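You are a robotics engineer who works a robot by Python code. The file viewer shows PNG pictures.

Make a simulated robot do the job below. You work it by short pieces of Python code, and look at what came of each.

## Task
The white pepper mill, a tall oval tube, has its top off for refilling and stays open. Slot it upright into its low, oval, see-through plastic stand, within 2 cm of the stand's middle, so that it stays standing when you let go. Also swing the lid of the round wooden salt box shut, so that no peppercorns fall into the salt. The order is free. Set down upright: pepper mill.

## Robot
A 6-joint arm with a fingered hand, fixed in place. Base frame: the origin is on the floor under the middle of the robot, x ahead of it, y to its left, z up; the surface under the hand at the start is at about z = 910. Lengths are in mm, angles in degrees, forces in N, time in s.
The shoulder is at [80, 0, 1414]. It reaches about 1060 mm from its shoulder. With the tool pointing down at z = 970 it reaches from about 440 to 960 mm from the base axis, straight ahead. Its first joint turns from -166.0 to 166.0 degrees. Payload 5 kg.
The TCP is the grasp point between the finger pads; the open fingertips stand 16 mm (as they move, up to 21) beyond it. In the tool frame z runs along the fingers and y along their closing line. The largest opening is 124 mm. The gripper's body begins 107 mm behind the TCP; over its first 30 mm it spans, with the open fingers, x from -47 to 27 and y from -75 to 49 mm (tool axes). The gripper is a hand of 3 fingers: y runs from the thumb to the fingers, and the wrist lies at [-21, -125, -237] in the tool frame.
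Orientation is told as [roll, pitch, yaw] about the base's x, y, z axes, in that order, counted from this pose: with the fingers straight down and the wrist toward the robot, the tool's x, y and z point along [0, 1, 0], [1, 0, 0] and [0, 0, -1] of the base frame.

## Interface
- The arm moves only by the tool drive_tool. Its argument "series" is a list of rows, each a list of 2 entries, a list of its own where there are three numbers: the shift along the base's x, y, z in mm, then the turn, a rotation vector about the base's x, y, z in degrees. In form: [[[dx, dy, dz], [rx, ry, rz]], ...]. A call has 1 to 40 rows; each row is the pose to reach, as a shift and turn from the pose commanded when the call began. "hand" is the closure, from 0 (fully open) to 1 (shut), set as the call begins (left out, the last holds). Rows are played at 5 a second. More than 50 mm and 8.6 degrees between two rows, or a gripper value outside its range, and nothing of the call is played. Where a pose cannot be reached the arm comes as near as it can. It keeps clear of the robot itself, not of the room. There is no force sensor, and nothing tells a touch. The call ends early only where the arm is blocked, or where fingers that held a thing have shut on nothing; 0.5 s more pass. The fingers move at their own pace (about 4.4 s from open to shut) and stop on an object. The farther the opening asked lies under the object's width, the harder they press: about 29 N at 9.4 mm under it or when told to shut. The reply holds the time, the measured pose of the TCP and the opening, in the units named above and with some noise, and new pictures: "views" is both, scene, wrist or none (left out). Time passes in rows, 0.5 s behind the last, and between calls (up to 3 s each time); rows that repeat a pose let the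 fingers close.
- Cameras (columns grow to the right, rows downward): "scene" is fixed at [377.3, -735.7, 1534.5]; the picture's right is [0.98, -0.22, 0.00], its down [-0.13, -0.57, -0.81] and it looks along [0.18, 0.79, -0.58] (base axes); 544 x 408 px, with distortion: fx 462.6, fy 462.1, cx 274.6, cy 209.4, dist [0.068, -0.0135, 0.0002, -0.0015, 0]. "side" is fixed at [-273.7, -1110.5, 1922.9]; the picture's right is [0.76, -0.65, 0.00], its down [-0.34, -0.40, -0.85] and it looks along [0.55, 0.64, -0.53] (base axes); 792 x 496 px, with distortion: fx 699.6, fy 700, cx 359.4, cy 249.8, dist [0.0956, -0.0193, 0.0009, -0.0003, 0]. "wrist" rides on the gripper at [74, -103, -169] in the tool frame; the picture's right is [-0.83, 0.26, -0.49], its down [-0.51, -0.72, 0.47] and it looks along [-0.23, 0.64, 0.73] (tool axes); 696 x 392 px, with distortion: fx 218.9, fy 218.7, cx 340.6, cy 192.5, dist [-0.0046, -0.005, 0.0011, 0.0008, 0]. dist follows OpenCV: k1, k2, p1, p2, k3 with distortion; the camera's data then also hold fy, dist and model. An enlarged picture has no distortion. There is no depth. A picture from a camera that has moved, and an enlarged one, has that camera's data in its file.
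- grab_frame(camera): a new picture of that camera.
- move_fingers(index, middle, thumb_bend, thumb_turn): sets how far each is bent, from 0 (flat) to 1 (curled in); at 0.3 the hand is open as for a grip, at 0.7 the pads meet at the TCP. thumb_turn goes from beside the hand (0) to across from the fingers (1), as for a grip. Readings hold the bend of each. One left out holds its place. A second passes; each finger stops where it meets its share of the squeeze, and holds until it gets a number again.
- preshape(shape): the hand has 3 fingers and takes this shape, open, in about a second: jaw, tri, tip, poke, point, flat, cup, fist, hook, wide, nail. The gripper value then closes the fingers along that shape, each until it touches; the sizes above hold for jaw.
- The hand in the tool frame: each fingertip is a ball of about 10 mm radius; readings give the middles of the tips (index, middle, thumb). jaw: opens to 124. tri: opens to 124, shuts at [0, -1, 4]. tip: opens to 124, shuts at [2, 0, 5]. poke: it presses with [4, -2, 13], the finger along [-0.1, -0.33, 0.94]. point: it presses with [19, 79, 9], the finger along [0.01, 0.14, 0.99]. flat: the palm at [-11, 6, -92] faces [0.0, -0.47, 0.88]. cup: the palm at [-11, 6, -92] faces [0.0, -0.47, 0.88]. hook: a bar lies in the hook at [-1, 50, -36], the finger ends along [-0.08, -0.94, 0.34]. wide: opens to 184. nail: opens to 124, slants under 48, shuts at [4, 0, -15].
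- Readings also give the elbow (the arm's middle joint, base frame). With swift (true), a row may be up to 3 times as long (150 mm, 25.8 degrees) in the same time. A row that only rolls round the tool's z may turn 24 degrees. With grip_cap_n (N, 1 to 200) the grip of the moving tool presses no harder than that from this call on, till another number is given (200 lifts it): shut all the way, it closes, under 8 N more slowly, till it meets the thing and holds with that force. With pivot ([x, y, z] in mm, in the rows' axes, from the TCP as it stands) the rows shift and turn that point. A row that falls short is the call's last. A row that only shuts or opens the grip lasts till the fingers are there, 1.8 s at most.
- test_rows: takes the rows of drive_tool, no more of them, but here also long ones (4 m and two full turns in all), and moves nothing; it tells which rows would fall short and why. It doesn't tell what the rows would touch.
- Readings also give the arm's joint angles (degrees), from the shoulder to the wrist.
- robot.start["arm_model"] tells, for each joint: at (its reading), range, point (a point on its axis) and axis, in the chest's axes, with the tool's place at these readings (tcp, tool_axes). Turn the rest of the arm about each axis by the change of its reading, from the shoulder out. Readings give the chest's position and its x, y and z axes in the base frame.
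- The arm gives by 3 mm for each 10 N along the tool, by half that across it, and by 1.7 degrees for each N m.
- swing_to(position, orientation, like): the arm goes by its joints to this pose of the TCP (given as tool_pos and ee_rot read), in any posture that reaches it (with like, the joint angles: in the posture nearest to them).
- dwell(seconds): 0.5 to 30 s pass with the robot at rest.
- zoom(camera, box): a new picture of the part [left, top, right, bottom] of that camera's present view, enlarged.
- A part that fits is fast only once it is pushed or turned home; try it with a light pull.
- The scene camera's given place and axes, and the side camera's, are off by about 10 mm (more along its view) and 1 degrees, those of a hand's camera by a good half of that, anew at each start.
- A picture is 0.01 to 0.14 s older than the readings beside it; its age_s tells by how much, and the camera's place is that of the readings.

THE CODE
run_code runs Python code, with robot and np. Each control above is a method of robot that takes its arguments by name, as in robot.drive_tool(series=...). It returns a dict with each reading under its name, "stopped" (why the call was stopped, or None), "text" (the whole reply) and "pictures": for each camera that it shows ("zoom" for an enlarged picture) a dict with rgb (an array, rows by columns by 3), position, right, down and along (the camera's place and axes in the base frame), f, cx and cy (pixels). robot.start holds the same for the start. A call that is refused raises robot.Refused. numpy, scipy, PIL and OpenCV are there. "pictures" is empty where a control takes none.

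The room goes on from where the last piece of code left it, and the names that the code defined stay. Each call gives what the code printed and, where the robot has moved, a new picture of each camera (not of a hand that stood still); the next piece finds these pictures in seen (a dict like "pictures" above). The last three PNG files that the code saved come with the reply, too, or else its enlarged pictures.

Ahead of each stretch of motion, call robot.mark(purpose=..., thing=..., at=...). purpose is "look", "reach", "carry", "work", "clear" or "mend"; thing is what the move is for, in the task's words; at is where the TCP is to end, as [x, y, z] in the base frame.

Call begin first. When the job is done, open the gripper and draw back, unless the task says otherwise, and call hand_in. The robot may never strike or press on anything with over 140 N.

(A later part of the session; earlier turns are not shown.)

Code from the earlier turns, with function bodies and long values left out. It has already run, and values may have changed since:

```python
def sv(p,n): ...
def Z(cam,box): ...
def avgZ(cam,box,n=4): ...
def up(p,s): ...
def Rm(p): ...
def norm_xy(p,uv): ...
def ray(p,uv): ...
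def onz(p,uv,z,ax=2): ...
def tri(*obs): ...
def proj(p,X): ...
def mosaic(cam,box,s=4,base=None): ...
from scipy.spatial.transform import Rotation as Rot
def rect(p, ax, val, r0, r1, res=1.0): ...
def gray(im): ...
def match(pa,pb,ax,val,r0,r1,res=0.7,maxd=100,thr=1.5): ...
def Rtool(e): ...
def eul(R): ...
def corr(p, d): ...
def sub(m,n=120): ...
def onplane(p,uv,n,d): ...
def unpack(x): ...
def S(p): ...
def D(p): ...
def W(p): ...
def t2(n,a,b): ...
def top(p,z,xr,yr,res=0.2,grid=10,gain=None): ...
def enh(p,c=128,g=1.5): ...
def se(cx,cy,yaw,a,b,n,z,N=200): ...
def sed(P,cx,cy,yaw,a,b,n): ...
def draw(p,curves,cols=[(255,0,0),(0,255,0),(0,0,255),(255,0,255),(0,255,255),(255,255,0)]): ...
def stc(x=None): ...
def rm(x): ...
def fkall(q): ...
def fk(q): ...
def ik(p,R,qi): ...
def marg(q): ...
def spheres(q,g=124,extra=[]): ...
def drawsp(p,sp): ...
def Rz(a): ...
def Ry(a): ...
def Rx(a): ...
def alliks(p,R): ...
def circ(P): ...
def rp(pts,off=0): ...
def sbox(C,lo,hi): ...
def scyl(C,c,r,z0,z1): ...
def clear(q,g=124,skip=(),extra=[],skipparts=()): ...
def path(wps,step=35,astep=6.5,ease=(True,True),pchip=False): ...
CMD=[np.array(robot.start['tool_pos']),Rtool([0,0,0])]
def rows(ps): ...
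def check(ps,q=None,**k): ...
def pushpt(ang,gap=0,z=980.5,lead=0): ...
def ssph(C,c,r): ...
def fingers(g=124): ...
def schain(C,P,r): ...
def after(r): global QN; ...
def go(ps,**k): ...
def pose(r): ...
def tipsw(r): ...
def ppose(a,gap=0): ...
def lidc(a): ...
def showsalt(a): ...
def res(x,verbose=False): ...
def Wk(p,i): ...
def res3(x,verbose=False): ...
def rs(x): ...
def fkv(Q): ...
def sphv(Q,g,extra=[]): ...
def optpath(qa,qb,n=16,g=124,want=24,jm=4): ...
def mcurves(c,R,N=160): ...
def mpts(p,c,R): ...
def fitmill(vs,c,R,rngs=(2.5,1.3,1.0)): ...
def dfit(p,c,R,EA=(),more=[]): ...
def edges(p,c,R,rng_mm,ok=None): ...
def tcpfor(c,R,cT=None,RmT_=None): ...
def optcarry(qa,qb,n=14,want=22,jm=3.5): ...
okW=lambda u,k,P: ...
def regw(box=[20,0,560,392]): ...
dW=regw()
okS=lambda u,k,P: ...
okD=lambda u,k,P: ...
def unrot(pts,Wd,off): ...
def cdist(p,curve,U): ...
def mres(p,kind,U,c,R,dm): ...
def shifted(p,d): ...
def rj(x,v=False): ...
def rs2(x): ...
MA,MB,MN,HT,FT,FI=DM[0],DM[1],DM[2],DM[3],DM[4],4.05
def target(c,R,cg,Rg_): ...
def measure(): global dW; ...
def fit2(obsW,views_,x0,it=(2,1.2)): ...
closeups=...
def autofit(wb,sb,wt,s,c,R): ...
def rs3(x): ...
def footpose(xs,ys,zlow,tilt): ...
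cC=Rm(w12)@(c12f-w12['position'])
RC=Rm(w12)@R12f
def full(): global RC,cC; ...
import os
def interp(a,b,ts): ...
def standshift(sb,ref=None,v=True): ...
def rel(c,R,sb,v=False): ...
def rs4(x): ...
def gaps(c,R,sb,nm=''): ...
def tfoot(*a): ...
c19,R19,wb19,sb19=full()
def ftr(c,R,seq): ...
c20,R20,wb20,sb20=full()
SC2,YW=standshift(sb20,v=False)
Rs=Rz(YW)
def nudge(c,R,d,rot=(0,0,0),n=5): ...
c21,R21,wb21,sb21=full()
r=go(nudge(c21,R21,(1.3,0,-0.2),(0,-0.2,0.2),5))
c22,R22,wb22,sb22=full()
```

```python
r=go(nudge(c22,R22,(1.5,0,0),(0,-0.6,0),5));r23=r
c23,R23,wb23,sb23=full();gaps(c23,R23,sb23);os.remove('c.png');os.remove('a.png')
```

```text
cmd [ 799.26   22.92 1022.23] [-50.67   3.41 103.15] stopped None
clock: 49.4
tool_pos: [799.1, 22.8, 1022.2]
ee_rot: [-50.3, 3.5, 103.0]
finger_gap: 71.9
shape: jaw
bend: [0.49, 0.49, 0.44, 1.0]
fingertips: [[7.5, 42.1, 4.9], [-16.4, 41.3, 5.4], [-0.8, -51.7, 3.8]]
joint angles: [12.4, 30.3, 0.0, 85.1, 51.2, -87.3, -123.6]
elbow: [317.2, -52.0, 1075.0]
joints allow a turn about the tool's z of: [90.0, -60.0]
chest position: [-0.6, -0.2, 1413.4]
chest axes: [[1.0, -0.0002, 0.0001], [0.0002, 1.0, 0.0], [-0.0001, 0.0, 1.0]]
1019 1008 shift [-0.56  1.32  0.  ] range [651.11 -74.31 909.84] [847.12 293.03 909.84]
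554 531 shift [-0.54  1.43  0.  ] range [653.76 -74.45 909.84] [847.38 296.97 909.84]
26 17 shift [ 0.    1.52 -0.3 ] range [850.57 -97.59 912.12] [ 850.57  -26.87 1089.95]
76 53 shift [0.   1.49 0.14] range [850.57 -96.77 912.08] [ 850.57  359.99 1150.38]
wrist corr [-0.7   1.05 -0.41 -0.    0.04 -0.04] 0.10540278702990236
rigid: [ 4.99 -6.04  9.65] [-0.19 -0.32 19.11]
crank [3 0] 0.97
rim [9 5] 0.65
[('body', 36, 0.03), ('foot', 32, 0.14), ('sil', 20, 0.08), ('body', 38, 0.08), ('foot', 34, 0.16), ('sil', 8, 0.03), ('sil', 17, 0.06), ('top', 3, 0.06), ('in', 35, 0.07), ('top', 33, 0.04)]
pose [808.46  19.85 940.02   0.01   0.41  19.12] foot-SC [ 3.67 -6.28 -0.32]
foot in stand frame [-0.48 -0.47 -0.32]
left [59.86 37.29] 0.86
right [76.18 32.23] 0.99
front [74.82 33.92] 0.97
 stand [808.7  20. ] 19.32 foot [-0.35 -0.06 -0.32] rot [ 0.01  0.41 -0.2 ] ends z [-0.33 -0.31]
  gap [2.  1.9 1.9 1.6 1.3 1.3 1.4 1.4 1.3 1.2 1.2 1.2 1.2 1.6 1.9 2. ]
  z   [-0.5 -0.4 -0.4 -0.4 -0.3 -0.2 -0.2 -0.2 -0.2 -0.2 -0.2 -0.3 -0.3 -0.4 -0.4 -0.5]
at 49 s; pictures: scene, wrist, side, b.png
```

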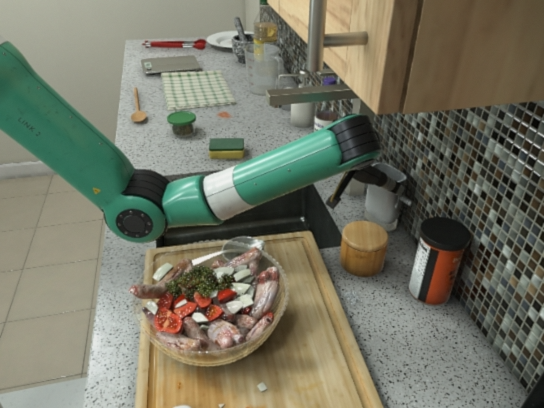

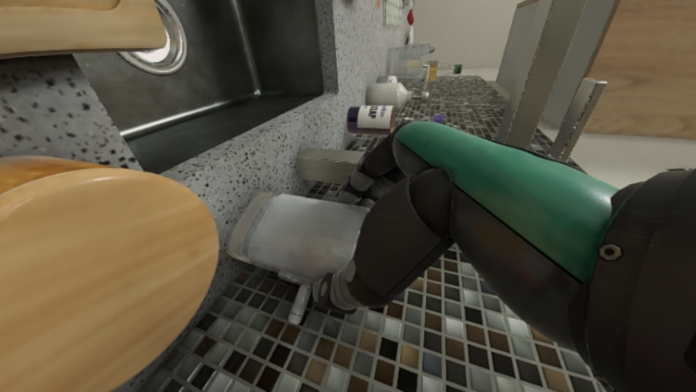

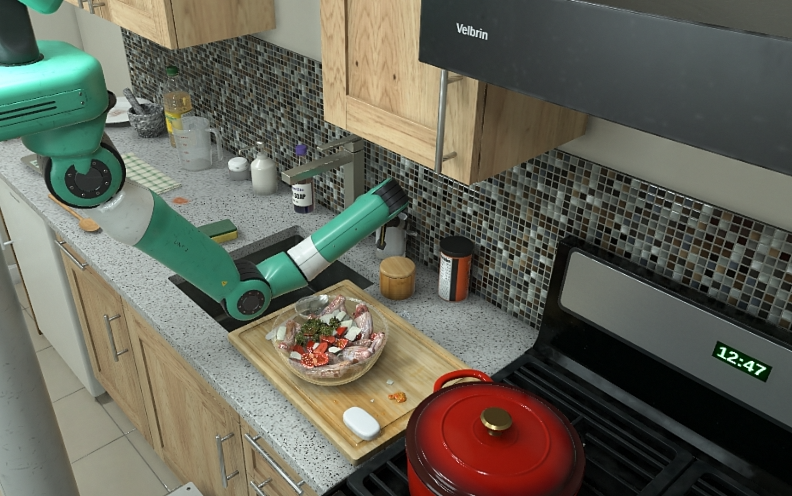

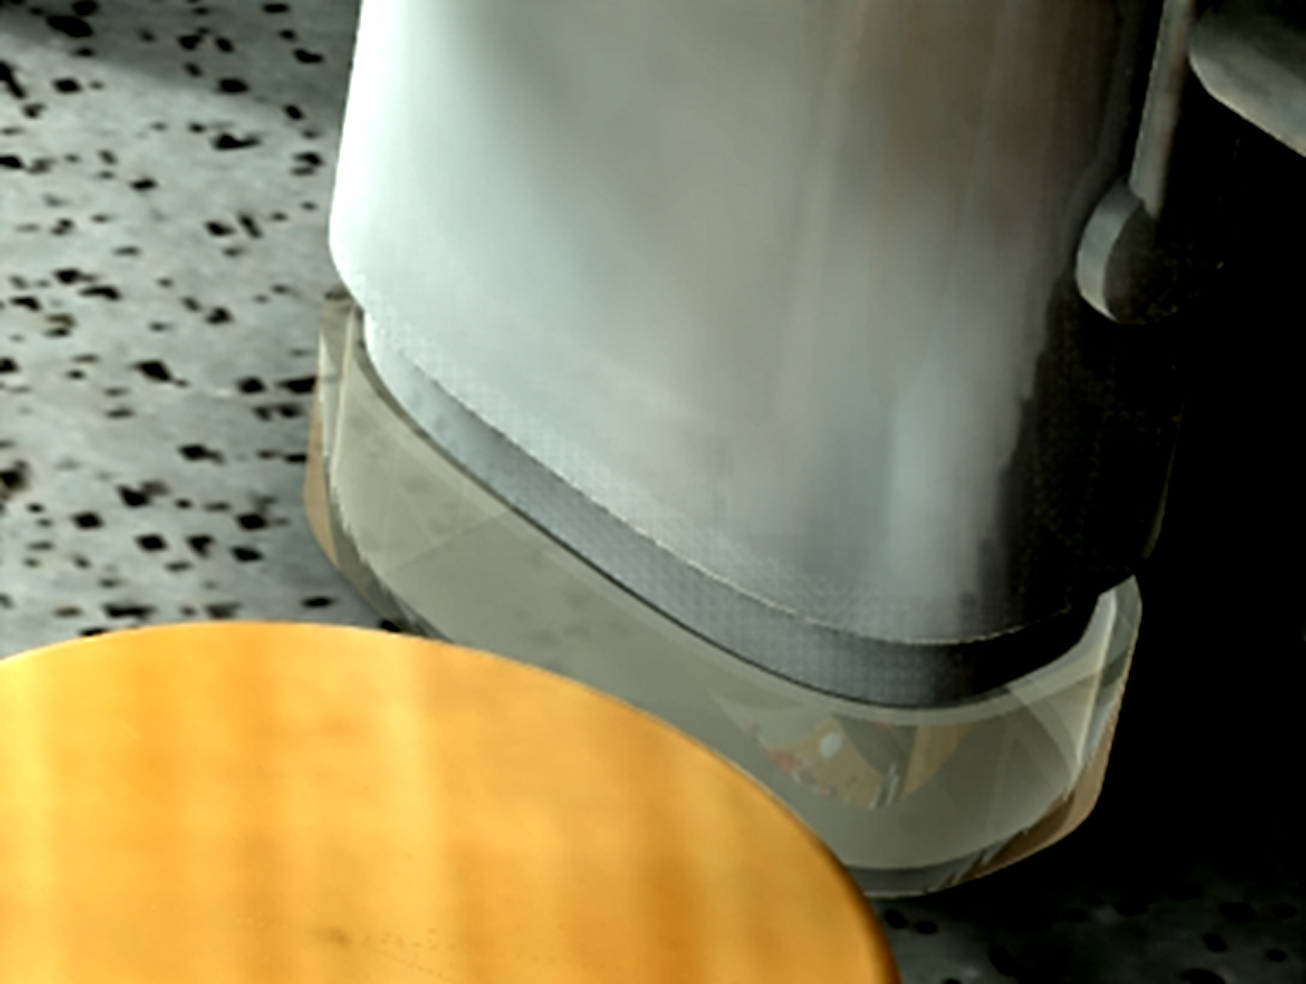

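```python
robot.mark(purpose='work',thing='pepper mill',at=[float(v) for v in CMD[0]+[0,0,-6]])
r=go(nudge(c23,R23,(0.4,0,-6),(0,0,0),6));r24=r
c24,R24,wb24,sb24=full();c24,R24=autofit(wb24,sb24,corr(W(up(avgZ('wrist',[325,195,395,255],6),2.4)),dW),S(up(avgZ('scene',[335,155,440,240],4),2.2)),c24,R24);gaps(c24,R24,sb24);os.remove('c.png')
```

```text
cmd [ 799.64   23.05 1016.23] [-50.67   3.41 103.15] stopped None
clock: 50.9
tool_pos: [799.6, 21.3, 1022.6]
ee_rot: [-51.0, 3.5, 102.9]
finger_gap: 72.0
shape: jaw
bend: [0.49, 0.49, 0.44, 1.0]
fingertips: [[6.8, 41.9, 4.5], [-16.4, 41.3, 5.4], [-2.4, -51.9, 4.7]]
joint angles: [12.5, 30.1, 0.0, 85.0, 51.5, -86.7, -124.2]
elbow: [317.1, -52.8, 1073.5]
joints allow a turn about the tool's z of: [90.0, -60.0]
chest position: [-1.5, -0.7, 1413.3]
chest axes: [[1.0, -0.0002, 0.0006], [0.0002, 1.0, 0.0], [-0.0006, 0.0, 1.0]]
1006 987 shift [-0.    0.35  0.  ] range [651.11 -81.01 909.84] [847.44 298.13 909.84]
560 536 shift [0.15 0.28 0.  ] range [653.76 -74.45 909.84] [847.38 298.02 909.84]
17 12 shift [0.   0.43 0.  ] range [850.57 -90.66 917.58] [850.57 -53.07 989.89]
82 52 shift [0.   0.77 0.45] range [850.57 -77.7  912.43] [ 850.57  362.19 1135.13]
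wrist corr [ 0.25  1.32 -0.2   0.17 -0.1   0.17] 0.1052539660602747
rigid: [ 4.51 -5.89  8.51] [ 0.05  0.07 19.11]
crank [11  5] 0.95
rim [-15 -15] 0.45
[('body', 36, 0.03), ('foot', 32, 0.4), ('sil', 20, 0.09), ('body', 37, 0.07), ('foot', 35, 0.11), ('sil', 8, 0.03), ('sil', 18, 0.07), ('top', 3, 0.03), ('in', 36, 0.11), ('top', 33, 0.05)]
pose [809.22  19.79 939.86  -0.17   0.43  19.54] foot-SC [ 4.43 -6.37 -0.48]
foot in stand frame [ 0.22 -0.81 -0.48]
left [61.07 36.33] 0.84
right [79.95 31.26] 0.99
front [64.93 39.98] 0.97
[('body', 36, 0.03), ('foot', 32, 0.4), ('sil', 20, 0.09), ('body', 38, 0.07), ('foot', 35, 0.1), ('sil', 8, 0.02), ('sil', 18, 0.07), ('top', 3, 0.05), ('in', 36, 0.12), ('top', 32, 0.04)]
pose [809.25  19.8  939.84  -0.18   0.42  19.56] foot-SC [ 4.47 -6.36 -0.5 ]
 stand [808.62  19.9 ] 18.76 foot [ 0.49 -0.32 -0.5 ] rot [-0.18  0.42  0.8 ] ends z [-0.38 -0.62]
  gap [1.1 1.4 1.6 1.6 1.6 1.8 1.9 2.  2.1 2.3 2.1 1.5 0.9 0.8 0.7 0.9]
  z   [-0.6 -0.7 -0.7 -0.7 -0.6 -0.5 -0.5 -0.4 -0.4 -0.3 -0.3 -0.3 -0.4 -0.5 -0.5 -0.6]
at 51 s; pictures: scene, wrist, side, a.png, b.png
```

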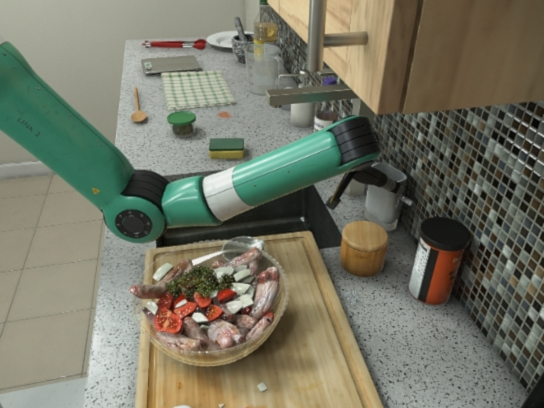

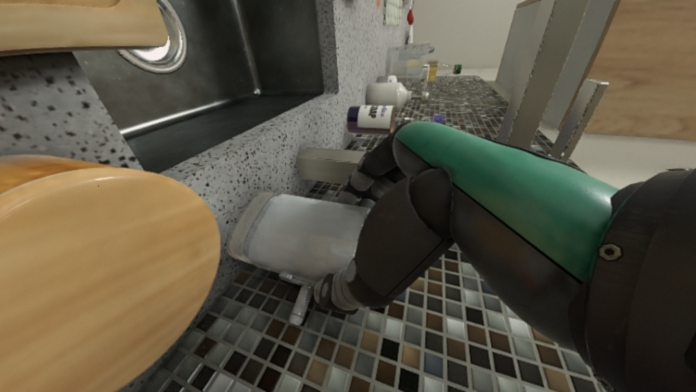

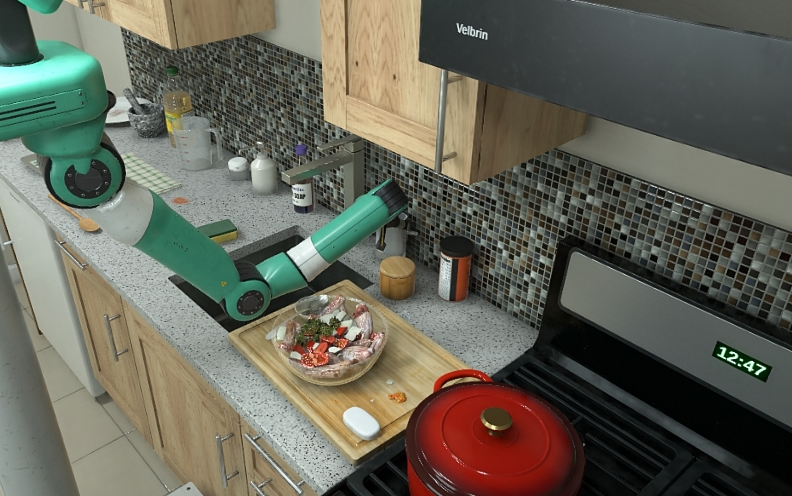

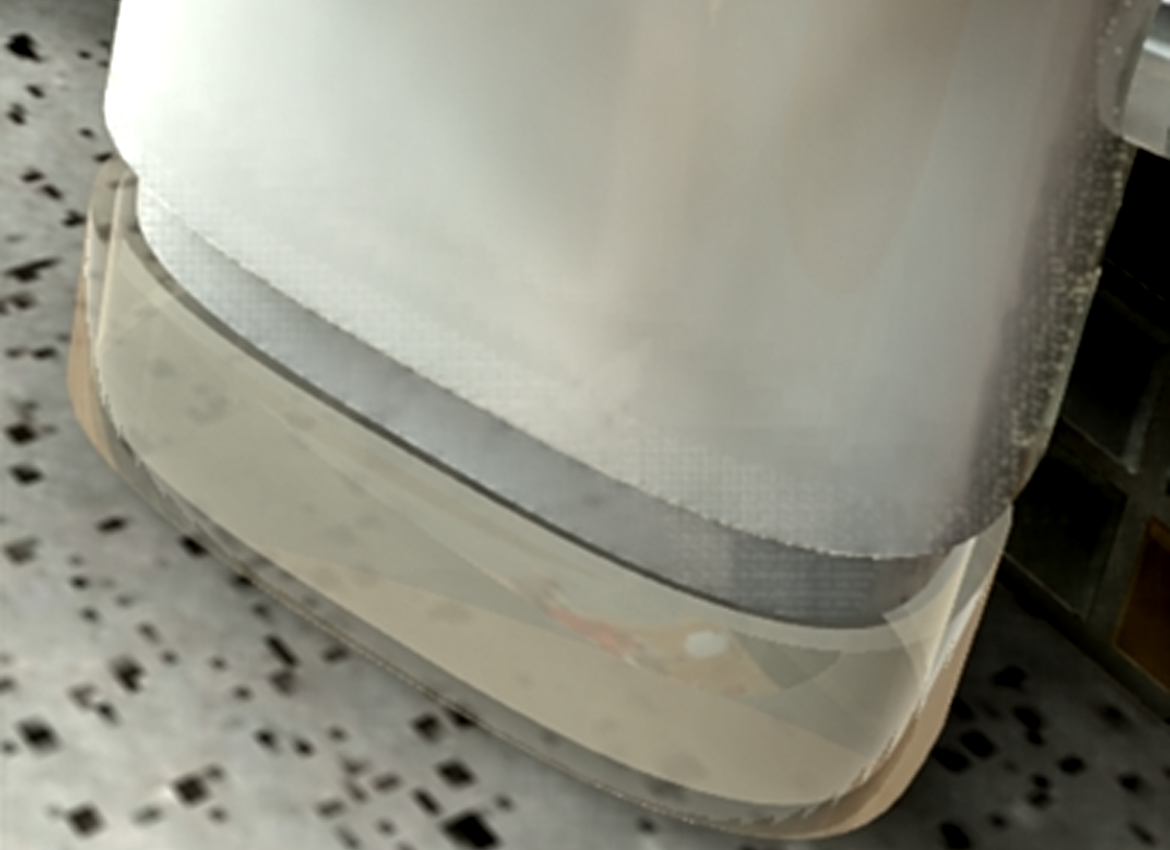

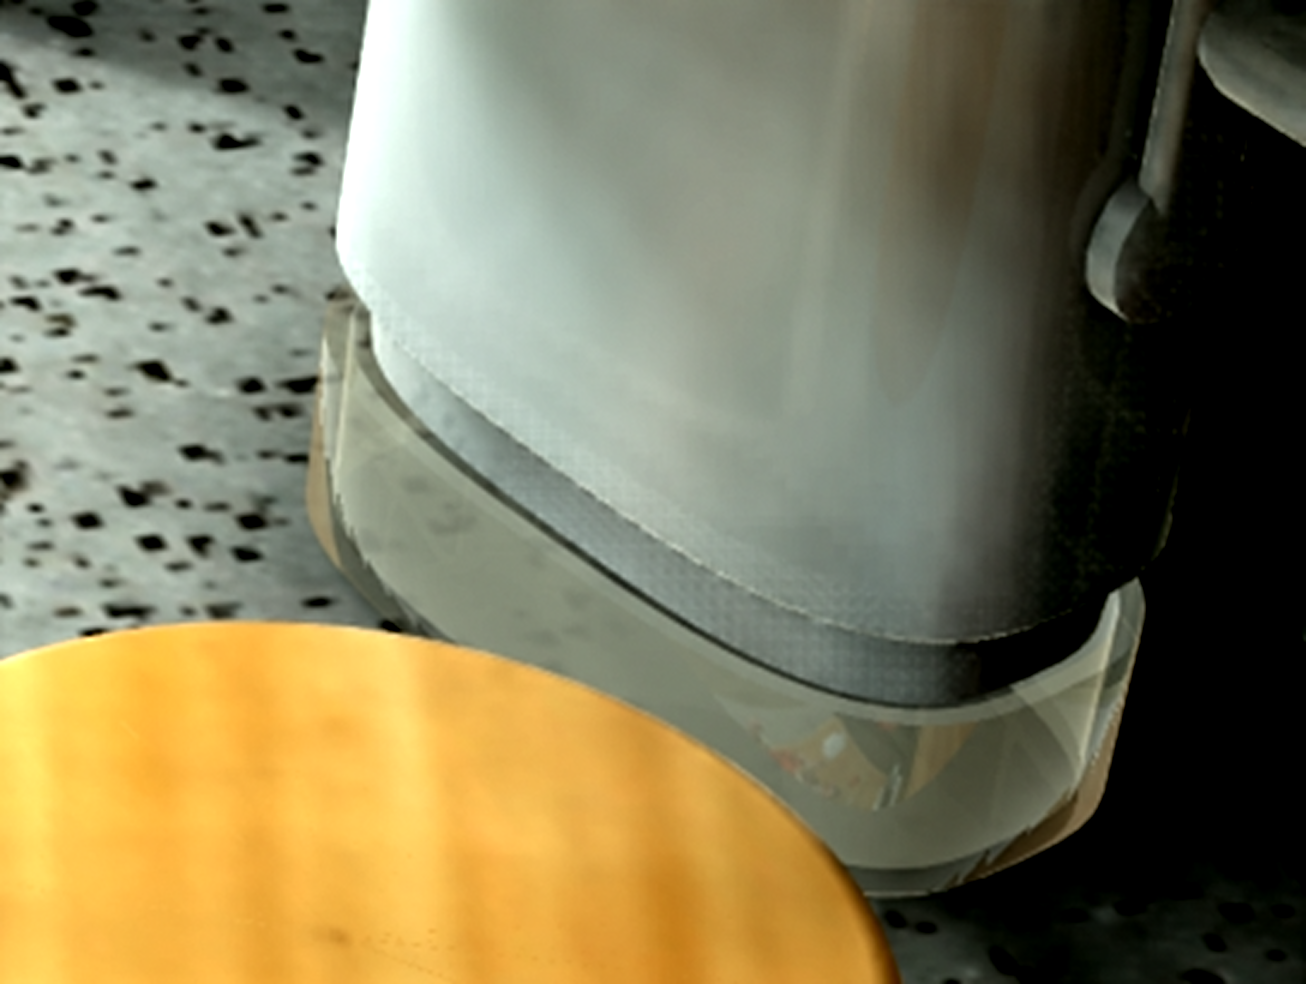

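```python
robot.mark(purpose='work',thing='pepper mill',at=[float(v) for v in CMD[0]+Rs@[-0.9,0.7,-4.5]])
pp=nudge(c24,R24,(-0.9,0.7,-4.5),(0,0,-0.3),10)
r=go([pp[i] for i in (0,1,2,3,5,7,8,9)],grip_cap_n=29);r25=r
def full2():
    global cC,RC
    c,R,w,s=measure();wb,sb,wt=closeups();c,R=autofit(wb,sb,wt,s,c,R);c,R=autofit(wb,sb,wt,s,c,R)
    cC=Rm(w)@(c-w['position']);RC=Rm(w)@R;standshift(sb);gaps(c,R,sb);os.remove('c.png');return c,R,wb,sb
c25,R25,wb25,sb25=full2()
```

```text
cmd [ 798.58   23.47 1011.73] [-50.67   3.41 102.85] stopped None
clock: 52.6
tool_pos: [798.8, 22.0, 1020.7]
ee_rot: [-51.3, 3.2, 102.9]
finger_gap: 70.7
shape: jaw
bend: [0.5, 0.49, 0.45, 1.0]
fingertips: [[7.2, 42.2, 4.3], [-16.4, 41.3, 5.4], [-2.6, -51.1, 2.8]]
joint angles: [12.5, 29.8, 0.0, 85.1, 51.7, -86.4, -124.4]
elbow: [313.8, -53.1, 1072.6]
joints allow a turn about the tool's z of: [90.0, -60.0]
chest position: [-1.6, -0.8, 1413.3]
chest axes: [[1.0, -0.0002, 0.0007], [0.0002, 1.0, 0.0001], [-0.0007, -0.0001, 1.0]]
1052 1032 shift [0.08 3.69 0.  ] range [651.11 -70.3  909.84] [847.12 293.03 909.84]
543 521 shift [0.37 4.35 0.  ] range [653.76 -62.94 909.84] [844.48 292.59 909.84]
21 18 shift [0.   2.57 0.18] range [850.57 -97.26 917.58] [ 850.57  -31.92 1021.93]
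60 47 shift [0.   2.47 0.58] range [850.57 -90.78 917.6 ] [ 850.57  359.99 1135.13]
wrist corr [-1.57  1.79 -1.4   0.06  0.01 -0.13] 0.11002635087351109
rigid: [ 5.04 -6.01  8.62] [-0.2  -0.09 19.53]
crank [15  6] 0.93
rim [-8 15] 0.5
[('body', 34, 0.03), ('foot', 31, 0.45), ('sil', 20, 0.1), ('body', 39, 0.08), ('foot', 35, 0.12), ('sil', 8, 0.03), ('sil', 18, 0.06), ('top', 3, 0.03), ('in', 34, 0.11), ('top', 33, 0.04)]
pose [809.34  20.02 939.83  -0.25   0.41  19.5 ] foot-SC [ 4.57 -6.15 -0.51]
[('body', 34, 0.04), ('foot', 31, 0.44), ('sil', 20, 0.09), ('body', 37, 0.07), ('foot', 34, 0.13), ('sil', 8, 0.02), ('sil', 18, 0.05), ('top', 3, 0.03), ('in', 34, 0.1), ('top', 33, 0.04)]
pose [809.32  20.01 939.84  -0.26   0.43  19.44] foot-SC [ 4.54 -6.17 -0.5 ]
left [61.26 35.59] 0.85
right [79.8  30.61] 0.99
front [67.38 38.14] 0.97
 stand [808.73  20.02] 18.86 foot [ 0.48 -0.25 -0.5 ] rot [-0.26  0.43  0.58] ends z [-0.33 -0.67]
  gap [1.2 1.4 1.5 1.5 1.5 1.8 2.  2.  2.1 2.2 2.1 1.5 1.  0.9 0.8 1. ]
  z   [-0.6 -0.7 -0.7 -0.7 -0.7 -0.6 -0.5 -0.4 -0.4 -0.3 -0.2 -0.3 -0.3 -0.4 -0.5 -0.6]
at 53 s; pictures: scene, wrist, side, a.png, b.png
```

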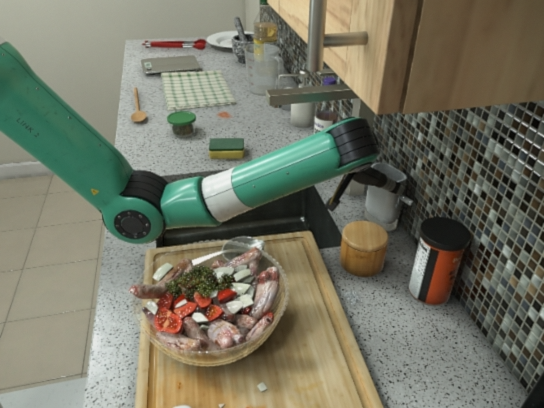

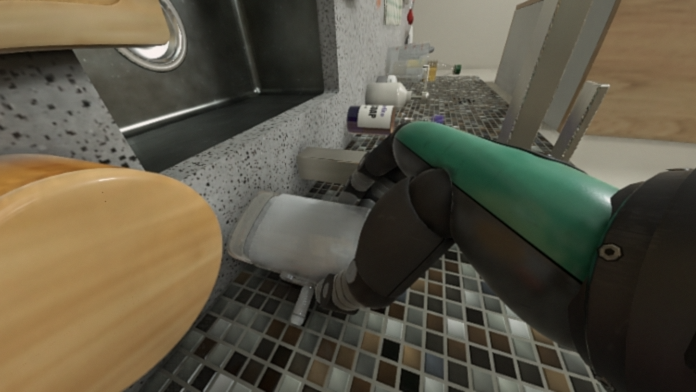

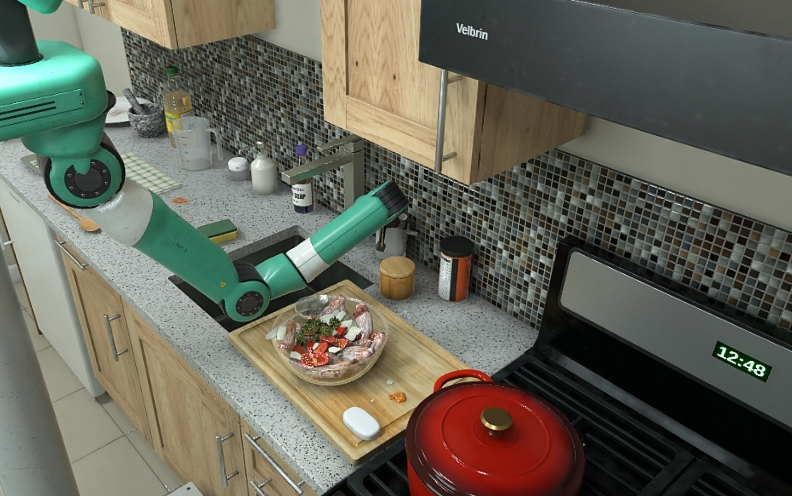

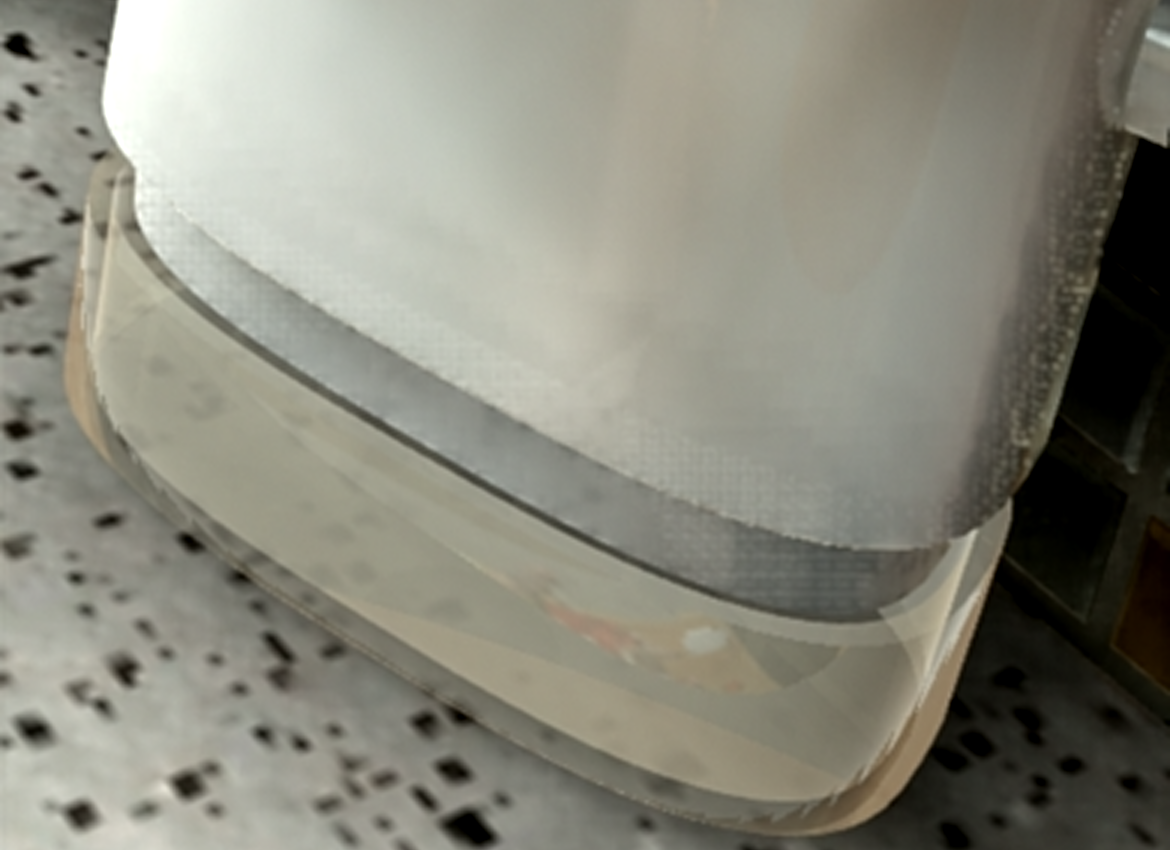

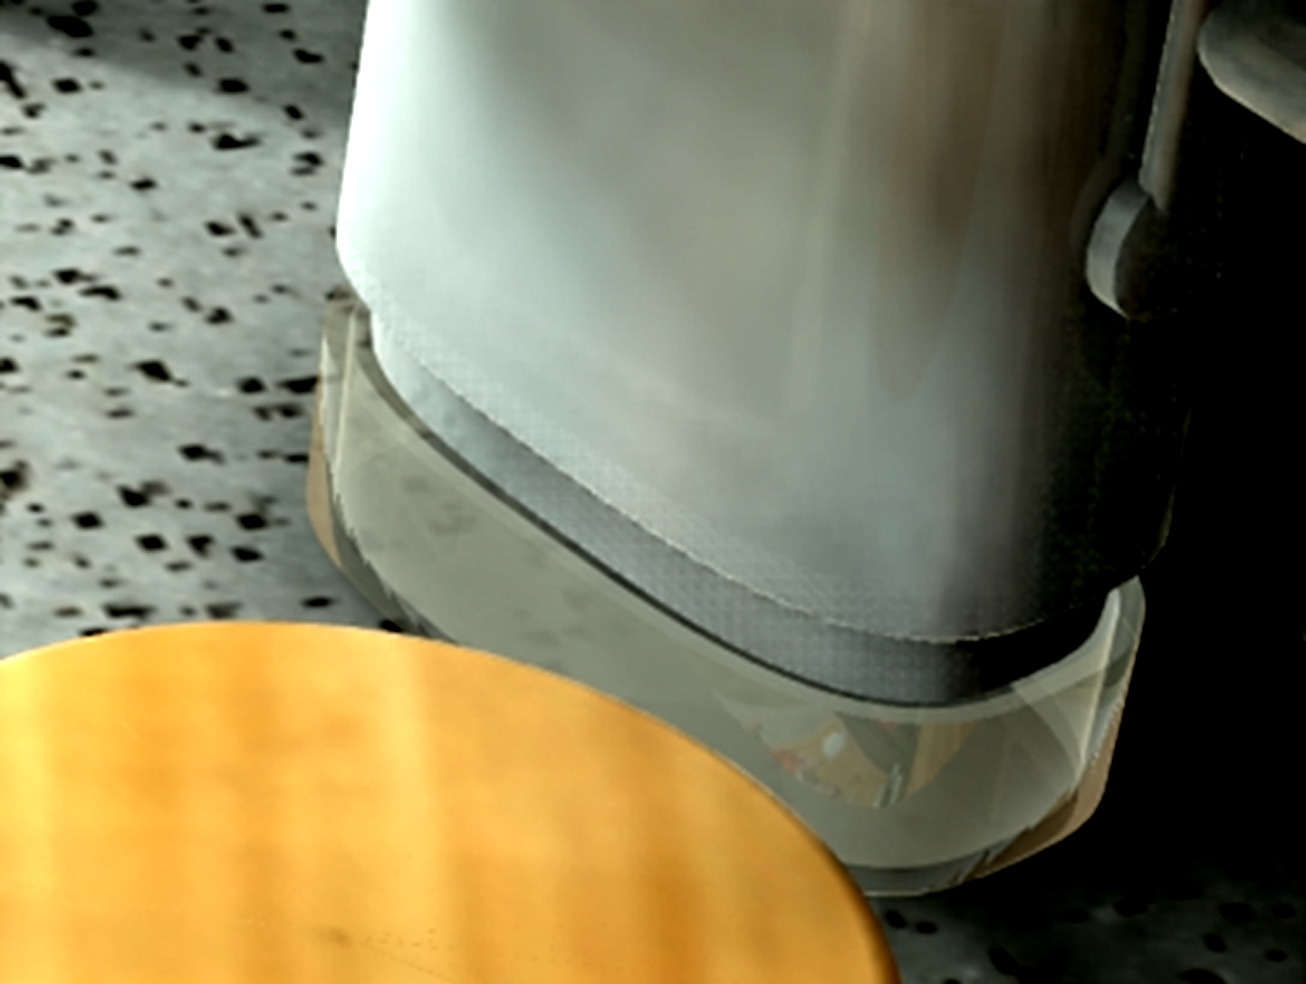

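```python
robot.mark(purpose='clear',thing='pepper mill',at=[799.2,23.0,1022.0])
a_=tuple(CMD);b_=(np.array([799.2,23.0,1020.8]),Rtool([-50.5,3.45,103.0]))
r=go(interp(a_,b_,[.15,.4,.65,.85,1]))
r=go([(b_[0]+[0,0,d],b_[1]) for d in (.3,.6,.85,1.05,1.2)],grip_cap_n=6);r26=r
c26,R26,wb26,sb26=full2();os.remove('a.png')
```

```text
cmd [ 799.2   23.  1020.8] [-50.5    3.45 103.  ] stopped None
clock: 53.8
tool_pos: [799.4, 21.3, 1023.0]
ee_rot: [-50.7, 3.4, 103.0]
finger_gap: 70.7
shape: jaw
bend: [0.5, 0.49, 0.45, 1.0]
fingertips: [[7.1, 41.6, 5.1], [-16.4, 41.3, 5.4], [-2.7, -50.9, 3.4]]
joint angles: [12.4, 30.2, 0.0, 85.0, 51.5, -86.9, -123.9]
elbow: [316.0, -55.2, 1075.9]
joints allow a turn about the tool's z of: [90.0, -60.0]
chest position: [-0.4, -0.1, 1413.5]
chest axes: [[1.0, -0.0002, 0.0001], [0.0002, 1.0, 0.0], [-0.0001, 0.0, 1.0]]
cmd [ 799.2   23.  1022. ] [-50.5    3.45 103.  ] stopped None
clock: 55.3
tool_pos: [798.4, 22.9, 1021.7]
ee_rot: [-50.7, 3.4, 103.0]
finger_gap: 75.3
shape: jaw
bend: [0.49, 0.49, 0.43, 1.0]
fingertips: [[7.9, 41.9, 5.0], [-14.8, 42.4, 5.0], [-2.8, -52.9, 4.9]]
joint angles: [12.4, 30.2, 0.0, 85.1, 51.5, -87.1, -123.8]
elbow: [316.0, -55.2, 1075.9]
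joints allow a turn about the tool's z of: [90.0, -60.0]
chest position: [-0.4, -0.0, 1413.5]
chest axes: [[1.0, -0.0002, 0.0001], [0.0002, 1.0, 0.0], [-0.0001, 0.0, 1.0]]
993 976 shift [-0.85 -0.35  0.  ] range [651.11 -74.31 909.84] [847.12 298.13 909.84]
571 554 shift [-0.82 -0.75  0.  ] range [653.76 -74.45 909.84] [847.38 298.02 909.84]
15 10 shift [ 0.    0.54 -0.8 ] range [850.57 -85.3  920.35] [ 850.57  -45.68 1070.13]
68 44 shift [ 0.    0.53 -0.48] range [850.57 -82.11 920.94] [ 850.57   70.04 1154.02]
wrist corr [ 0.    0.89 -0.04  0.05  0.07 -0.02] 0.11378929016882466
rigid: [ 3.55 -5.98 10.6 ] [-0.1   1.02 19.49]
crank [ 8 10] 0.95
rim [11  9] 0.62
[('body', 35, 0.04), ('foot', 31, 0.43), ('sil', 20, 0.09), ('body', 38, 0.08), ('foot', 35, 0.1), ('sil', 8, 0.02), ('sil', 17, 0.06), ('top', 4, 0.06), ('in', 33, 0.1), ('top', 33, 0.03)]
pose [809.28  19.79 939.96  -0.18   0.17  19.47] foot-SC [ 4.54 -6.35 -0.38]
[('body', 35, 0.04), ('foot', 31, 0.43), ('sil', 20, 0.09), ('body', 38, 0.08), ('foot', 34, 0.09), ('sil', 8, 0.03), ('sil', 17, 0.06), ('top', 3, 0.03), ('in', 33, 0.12), ('top', 33, 0.03)]
pose [809.28  19.79 939.96  -0.18   0.16  19.49] foot-SC [ 4.54 -6.36 -0.38]
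left [61.8  37.19] 0.84
right [80.12 31.25] 0.99
front [68.75 37.88] 0.97
 stand [808.71  19.9 ] 19.01 foot [ 0.48 -0.32 -0.38] rot [-0.18  0.16  0.48] ends z [-0.27 -0.49]
  gap [1.2 1.3 1.5 1.5 1.6 1.9 2.  2.  2.1 2.2 2.  1.4 1.  0.8 0.9 1. ]
  z   [-0.4 -0.5 -0.5 -0.5 -0.5 -0.5 -0.4 -0.4 -0.3 -0.3 -0.2 -0.2 -0.3 -0.3 -0.3 -0.4]
at 55 s; pictures: scene, wrist, side, b.png
```

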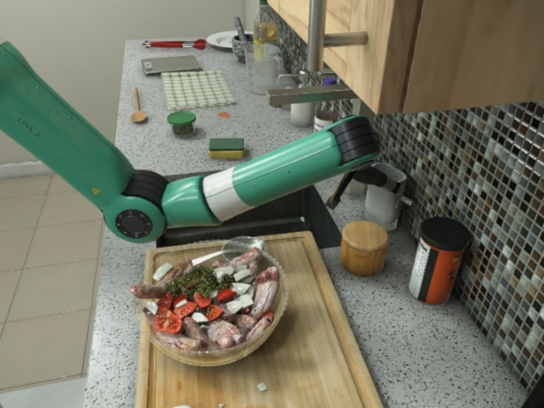

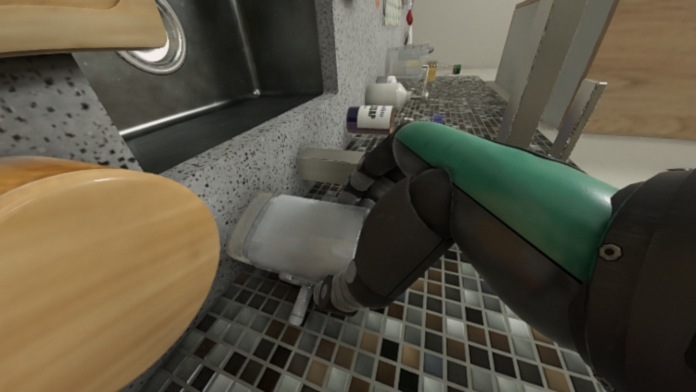

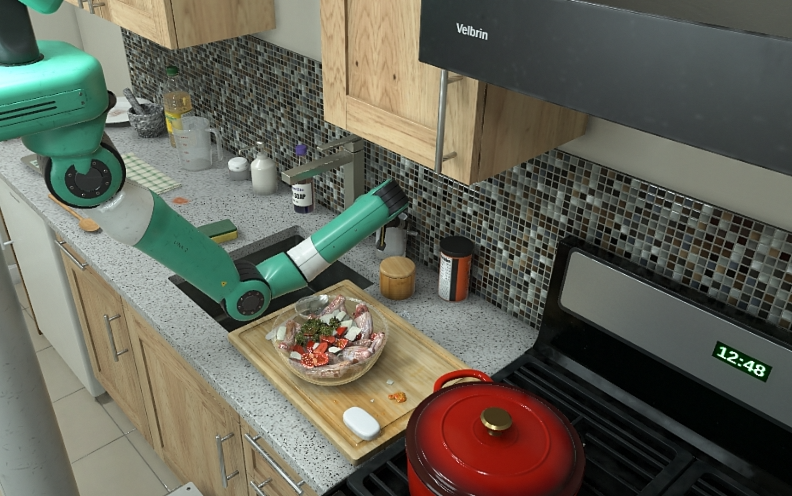

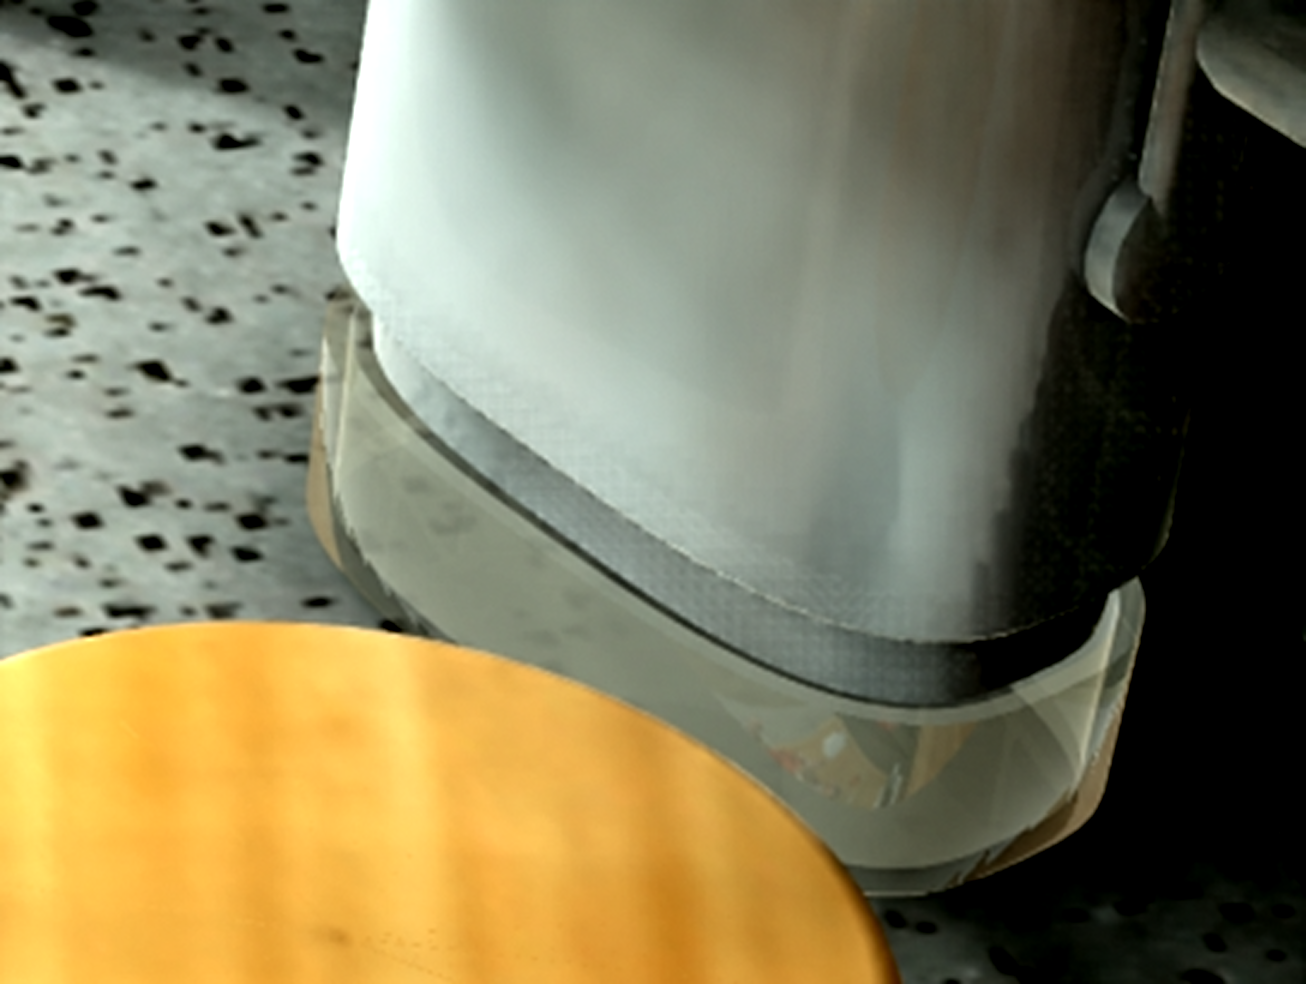

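```python
from PIL import Image
a=avgZ('scene',[335,155,440,240],4); sv(a,'a.png')
b=avgZ('scene',[352,196,404,235],4); sv(b,'b.png')
c_=avgZ('side',[350,200,440,270],4); sv(c_,'c.png')
print(CMD)
```

```text
[array([ 799.2,   23. , 1022. ]), array([[-0.61, -0.22,  0.76],
       [-0.19,  0.97,  0.14],
       [-0.77, -0.06, -0.63]])]
at 55 s; pictures: a.png, b.png, c.png
```

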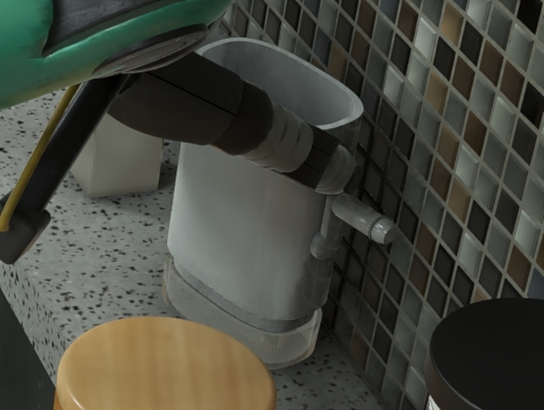

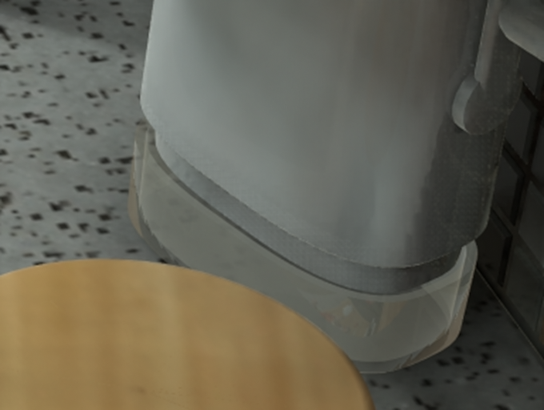

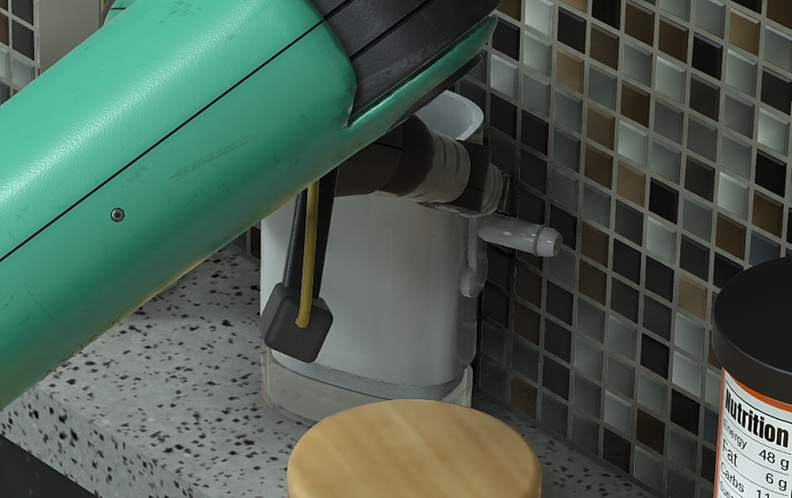

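```python
G=dict(globals())
print([k for k in G if not k.startswith('_')])
for i in range(0,30):
    if f'c{i}' in G and f'R{i}' in G:
        try:
            from scipy.spatial.transform import Rotation as _Ro
            print(i,np.round(G[f'c{i}'],2),np.round(_Ro.from_matrix(G[f'R{i}']).as_euler('xyz',degrees=True),2))
        except Exception as e: print(i,e)
```

```text
['robot', 'np', 'seen', 'k', 'p', 'Image', 'sv', 'z1', 'z2', 'z3', 'z', 'cv2', 'Z', 'avgZ', 'up', 'st1', 'st2', 'm1', 'P0', 'Rm', 'norm_xy', 'ray', 'onz', 'tri', 'proj', 'h1', 'h2', 'w1', 'time', 'mosaic', 't', 'MS', 'MD', 'MW', 'Rot', 'least_squares', 'rect', 'gray', 'sift', 'match', 'cm', 'R0', 'Rtool', 'eul', 's', 'rd', 'T0', 'RT0', 'tips0', 'corr', 'views', 'known', 'rng', 'sub', 'cms', 'onplane', 'unpack', 'res', 'x0', 'sol', 'CAL', 'ZC', 'S', 'D', 'W', 'kd', 'kw', 't2', 'A', 'B', 'top', 'sb1', 'sb2', 'mf', 'enh', 'ws', 'se', 'sed', 'so', 'si', 'sbt', 'wo', 'wb', 'do', 'rs', 'f', 'ST', 'draw', 'stc', 'mo', 'mo2', 'rm', 'ML', 'body', 'foot', 'AM', 'CH', 'q0', 'PT', 'AX', 'RG', 'TCP0', 'TA0', 'U_', 'V_', 'JI', 'fkall', 'fk', 'ik', 'marg', 'SP', 'ua', 'd', 'r', 'HS', 'fingers', 'spheres', 'drawsp', 'Rz', 'Ry', 'Rx', 'alliks', 'sgn', 'tilt', 'nm', 'yw', 'R', 'q', 'F', 'circ', 'rp', 'lt', 'lt2', 'a', 'b', 'rim', 'bs', 'bd', 'sbox', 'scyl', 'OB', 'clear', 'CubicSpline', 'PchipInterpolator', 'RotationSpline', 'path', 'CMD', 'QN', 'rows', 'check', 'PIV', 'BALL', 'pushpt', 'A0', 'A1', 'Rp', 'pre', 'p1', 'qq', 'yaw', 'pit', 'o', 'e', 'x', 'y', 'dy', 'ro', 'Rg', 'ssph', 'sh', 'b1', 'b2', 'e1', 'schain', 'out', 'm', 'sg', 'i', 's_', 'LOG', 'after', 'go', 'mn', 'mm', 'tr', 'pose', 'tipsw', 'r1', 'f1', 'f2', 'tp', 'MW2', 'ws2', 'ppose', 'pe', 'pa', 'pb', 'lidc', 'showsalt', 'angs', 'pc', 'r3', 'MW3', 'ws3',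 'M', 'sol2', 'Wk', 'C1', 'X', 'res3', 'w3o', 'w3i', 'w3b', 'w2o', 'w2i', 'AXn', 'KK', 'fkv', 'sphv', 'optpath', 'RG_', 'tb', 'mid', 'G', 'PG', 'up1', 'qa', 'qb', 'Q', 'W_', 'p2a', 'p2', 'r4', 'wm', 'cur', 'c2', 'wp', 'p3', 'map_coordinates', 'gaussian_filter', 'r5', 'MA', 'MB', 'MN', 'HT', 'FT', 'FI', 'mcurves', 'mpts', 'edges', 'fitmill', 'dfit', 's5', 'w5', 'd5', 'c5', 'R5', 'EA', 'p5', 'RT5', 'cT', 'RmT', 'HELD', 'tcpfor', 'SC', 'lift', 'p4', 'okS', 'okD', 'ca', 'Ra', 'cb', 'Rb', 'optcarry', 'hov', 'p4a', 'okW', 'cW', 'RW', 'w6', 'c6', 'R6', 'da', 'r7', 'p7', 'RT7', 'regw', 'dW', 'w7', 's7', 'd7', 'c7', 'R7', 'wt7', 'wb7', 'unrot', 'cdist', 'mres', 'obsW', 'obsF', 'shifted', 'dm0', 'dsg', 'rj', 'fj', 'w7o', 'w7i', 'rs2', 'DM', 'cC', 'RC', 'target', 'tg', 'p5_', 'r8', 'measure', 'c8', 'R8', 'w8', 's8', 'p0_', 'r9', 'c9', 'R9', 'w9', 's9', 'dW9', 'wb9', 'sb9', 'db9', 'wt9', 'd9', 'obsW9', 'fit2', 'Rs', 'r10', 'c10', 'R10', 'w10', 's10', 'wb10', 'sb10', 'wt10', 'obs10', 'fc', 'r11', 'c11', 'R11', 'w11', 's11', 'closeups', 'wb11', 'sb11', 'wt11', 'r12', 'c12', 'R12', 'w12', 's12', 'wb12', 'sb12', 'wt12', 'autofit', 'c11f', 'R11f', 'c12f', 'R12f', 'standshift', 'w12i', 's12i', 'rs3', 'SC2', 'YW', 'footpose', 'pts', 'r13', 'full', 'c13', 'R13', 'wb13', 'sb13', 'c13b', 'R13b', 'wb13b', 'sb13b', 'os', 'n', 'th', 'ts', 'interp', 'r14', 'c14', 'R14', 'wb14', 'sb14', 'seq', 'fin', 'r15', 'c15', 'R15', 'wb15', 'sb15', 'r16', 'c16', 'R16', 'wb16', 'sb16', 'CMD14', 'fc14', 'tfoot', 'r17', 'c17', 'R17', 'wb17', 'sb17', 'rel', 'w17i', 's17i', 'rs4', 'STn', 'r18', 'c18', 'R18', 'wb18', 'sb18', 'c9f', 'R9f', 'c10f', 'R10f', 'gaps', 'CMD17', 'fc17', 'r19', 'c19', 'R19', 'wb19', 'sb19', 'ftr', 'r20', 'c20', 'R20', 'wb20', 'sb20', 'nudge', 'r21', 'c21', 'R21', 'wb21', 'sb21', 'r22', 'c22',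 'R22', 'wb22', 'sb22', 'r23', 'c23', 'R23', 'wb23', 'sb23', 'r24', 'c24', 'R24', 'wb24', 'sb24', 'pp', 'r25', 'full2', 'c25', 'R25', 'wb25', 'sb25', 'a_', 'b_', 'r26', 'c26', 'R26', 'wb26', 'sb26', 'c_', 'inspect']
5 [ 561.44 -384.61  938.19] [ 0.76 -1.95  1.74]
6 [ 563.64 -388.1   962.34] [-0.17 -0.05  0.31]
7 [804.48  27.99 959.92] [ 0.35  0.27 18.19]
8 [804.64  26.16 943.83] [ 0.1 -0.2 18.2]
9 [804.26  26.36 939.46] [-0.08  1.27 18.13]
10 [804.3   25.93 940.03] [ 0.23  0.46 17.77]
11 [805.    25.83 940.31] [-0.1  -0.19 18.23]
12 [806.34  25.79 943.47] [-0.34 -0.56 18.69]
13 [808.35  24.72 944.99] [ 3.07 -0.33 18.62]
14 [803.8   26.55 943.89] [ 4.13  0.18 18.08]
15 [805.65  24.88 937.57] [ 4.17  0.24 18.09]
16 [805.41  24.97 938.15] [ 3.18  0.12 18.14]
17 [807.69  21.72 939.82] [ 4.47 -0.21 18.37]
18 [808.59  21.82 938.97] [ 2.27 -1.37 18.18]
19 [809.21  20.94 941.95] [ 0.03 -0.98 18.65]
20 [807.93  20.09 940.13] [-0.1  -0.12 18.1 ]
21 [807.98  20.06 940.  ] [-0.13  0.1  18.78]
22 [808.12  20.04 939.91] [-0.18  0.33 19.13]
23 [808.46  19.85 940.02] [ 0.01  0.41 19.12]
24 [809.25  19.8  939.84] [-0.18  0.42 19.56]
25 [809.32  20.01 939.84] [-0.26  0.43 19.44]
26 [809.28  19.79 939.96] [-0.18  0.16 19.49]
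at 55 s; pictures: none, as the robot has not moved
```

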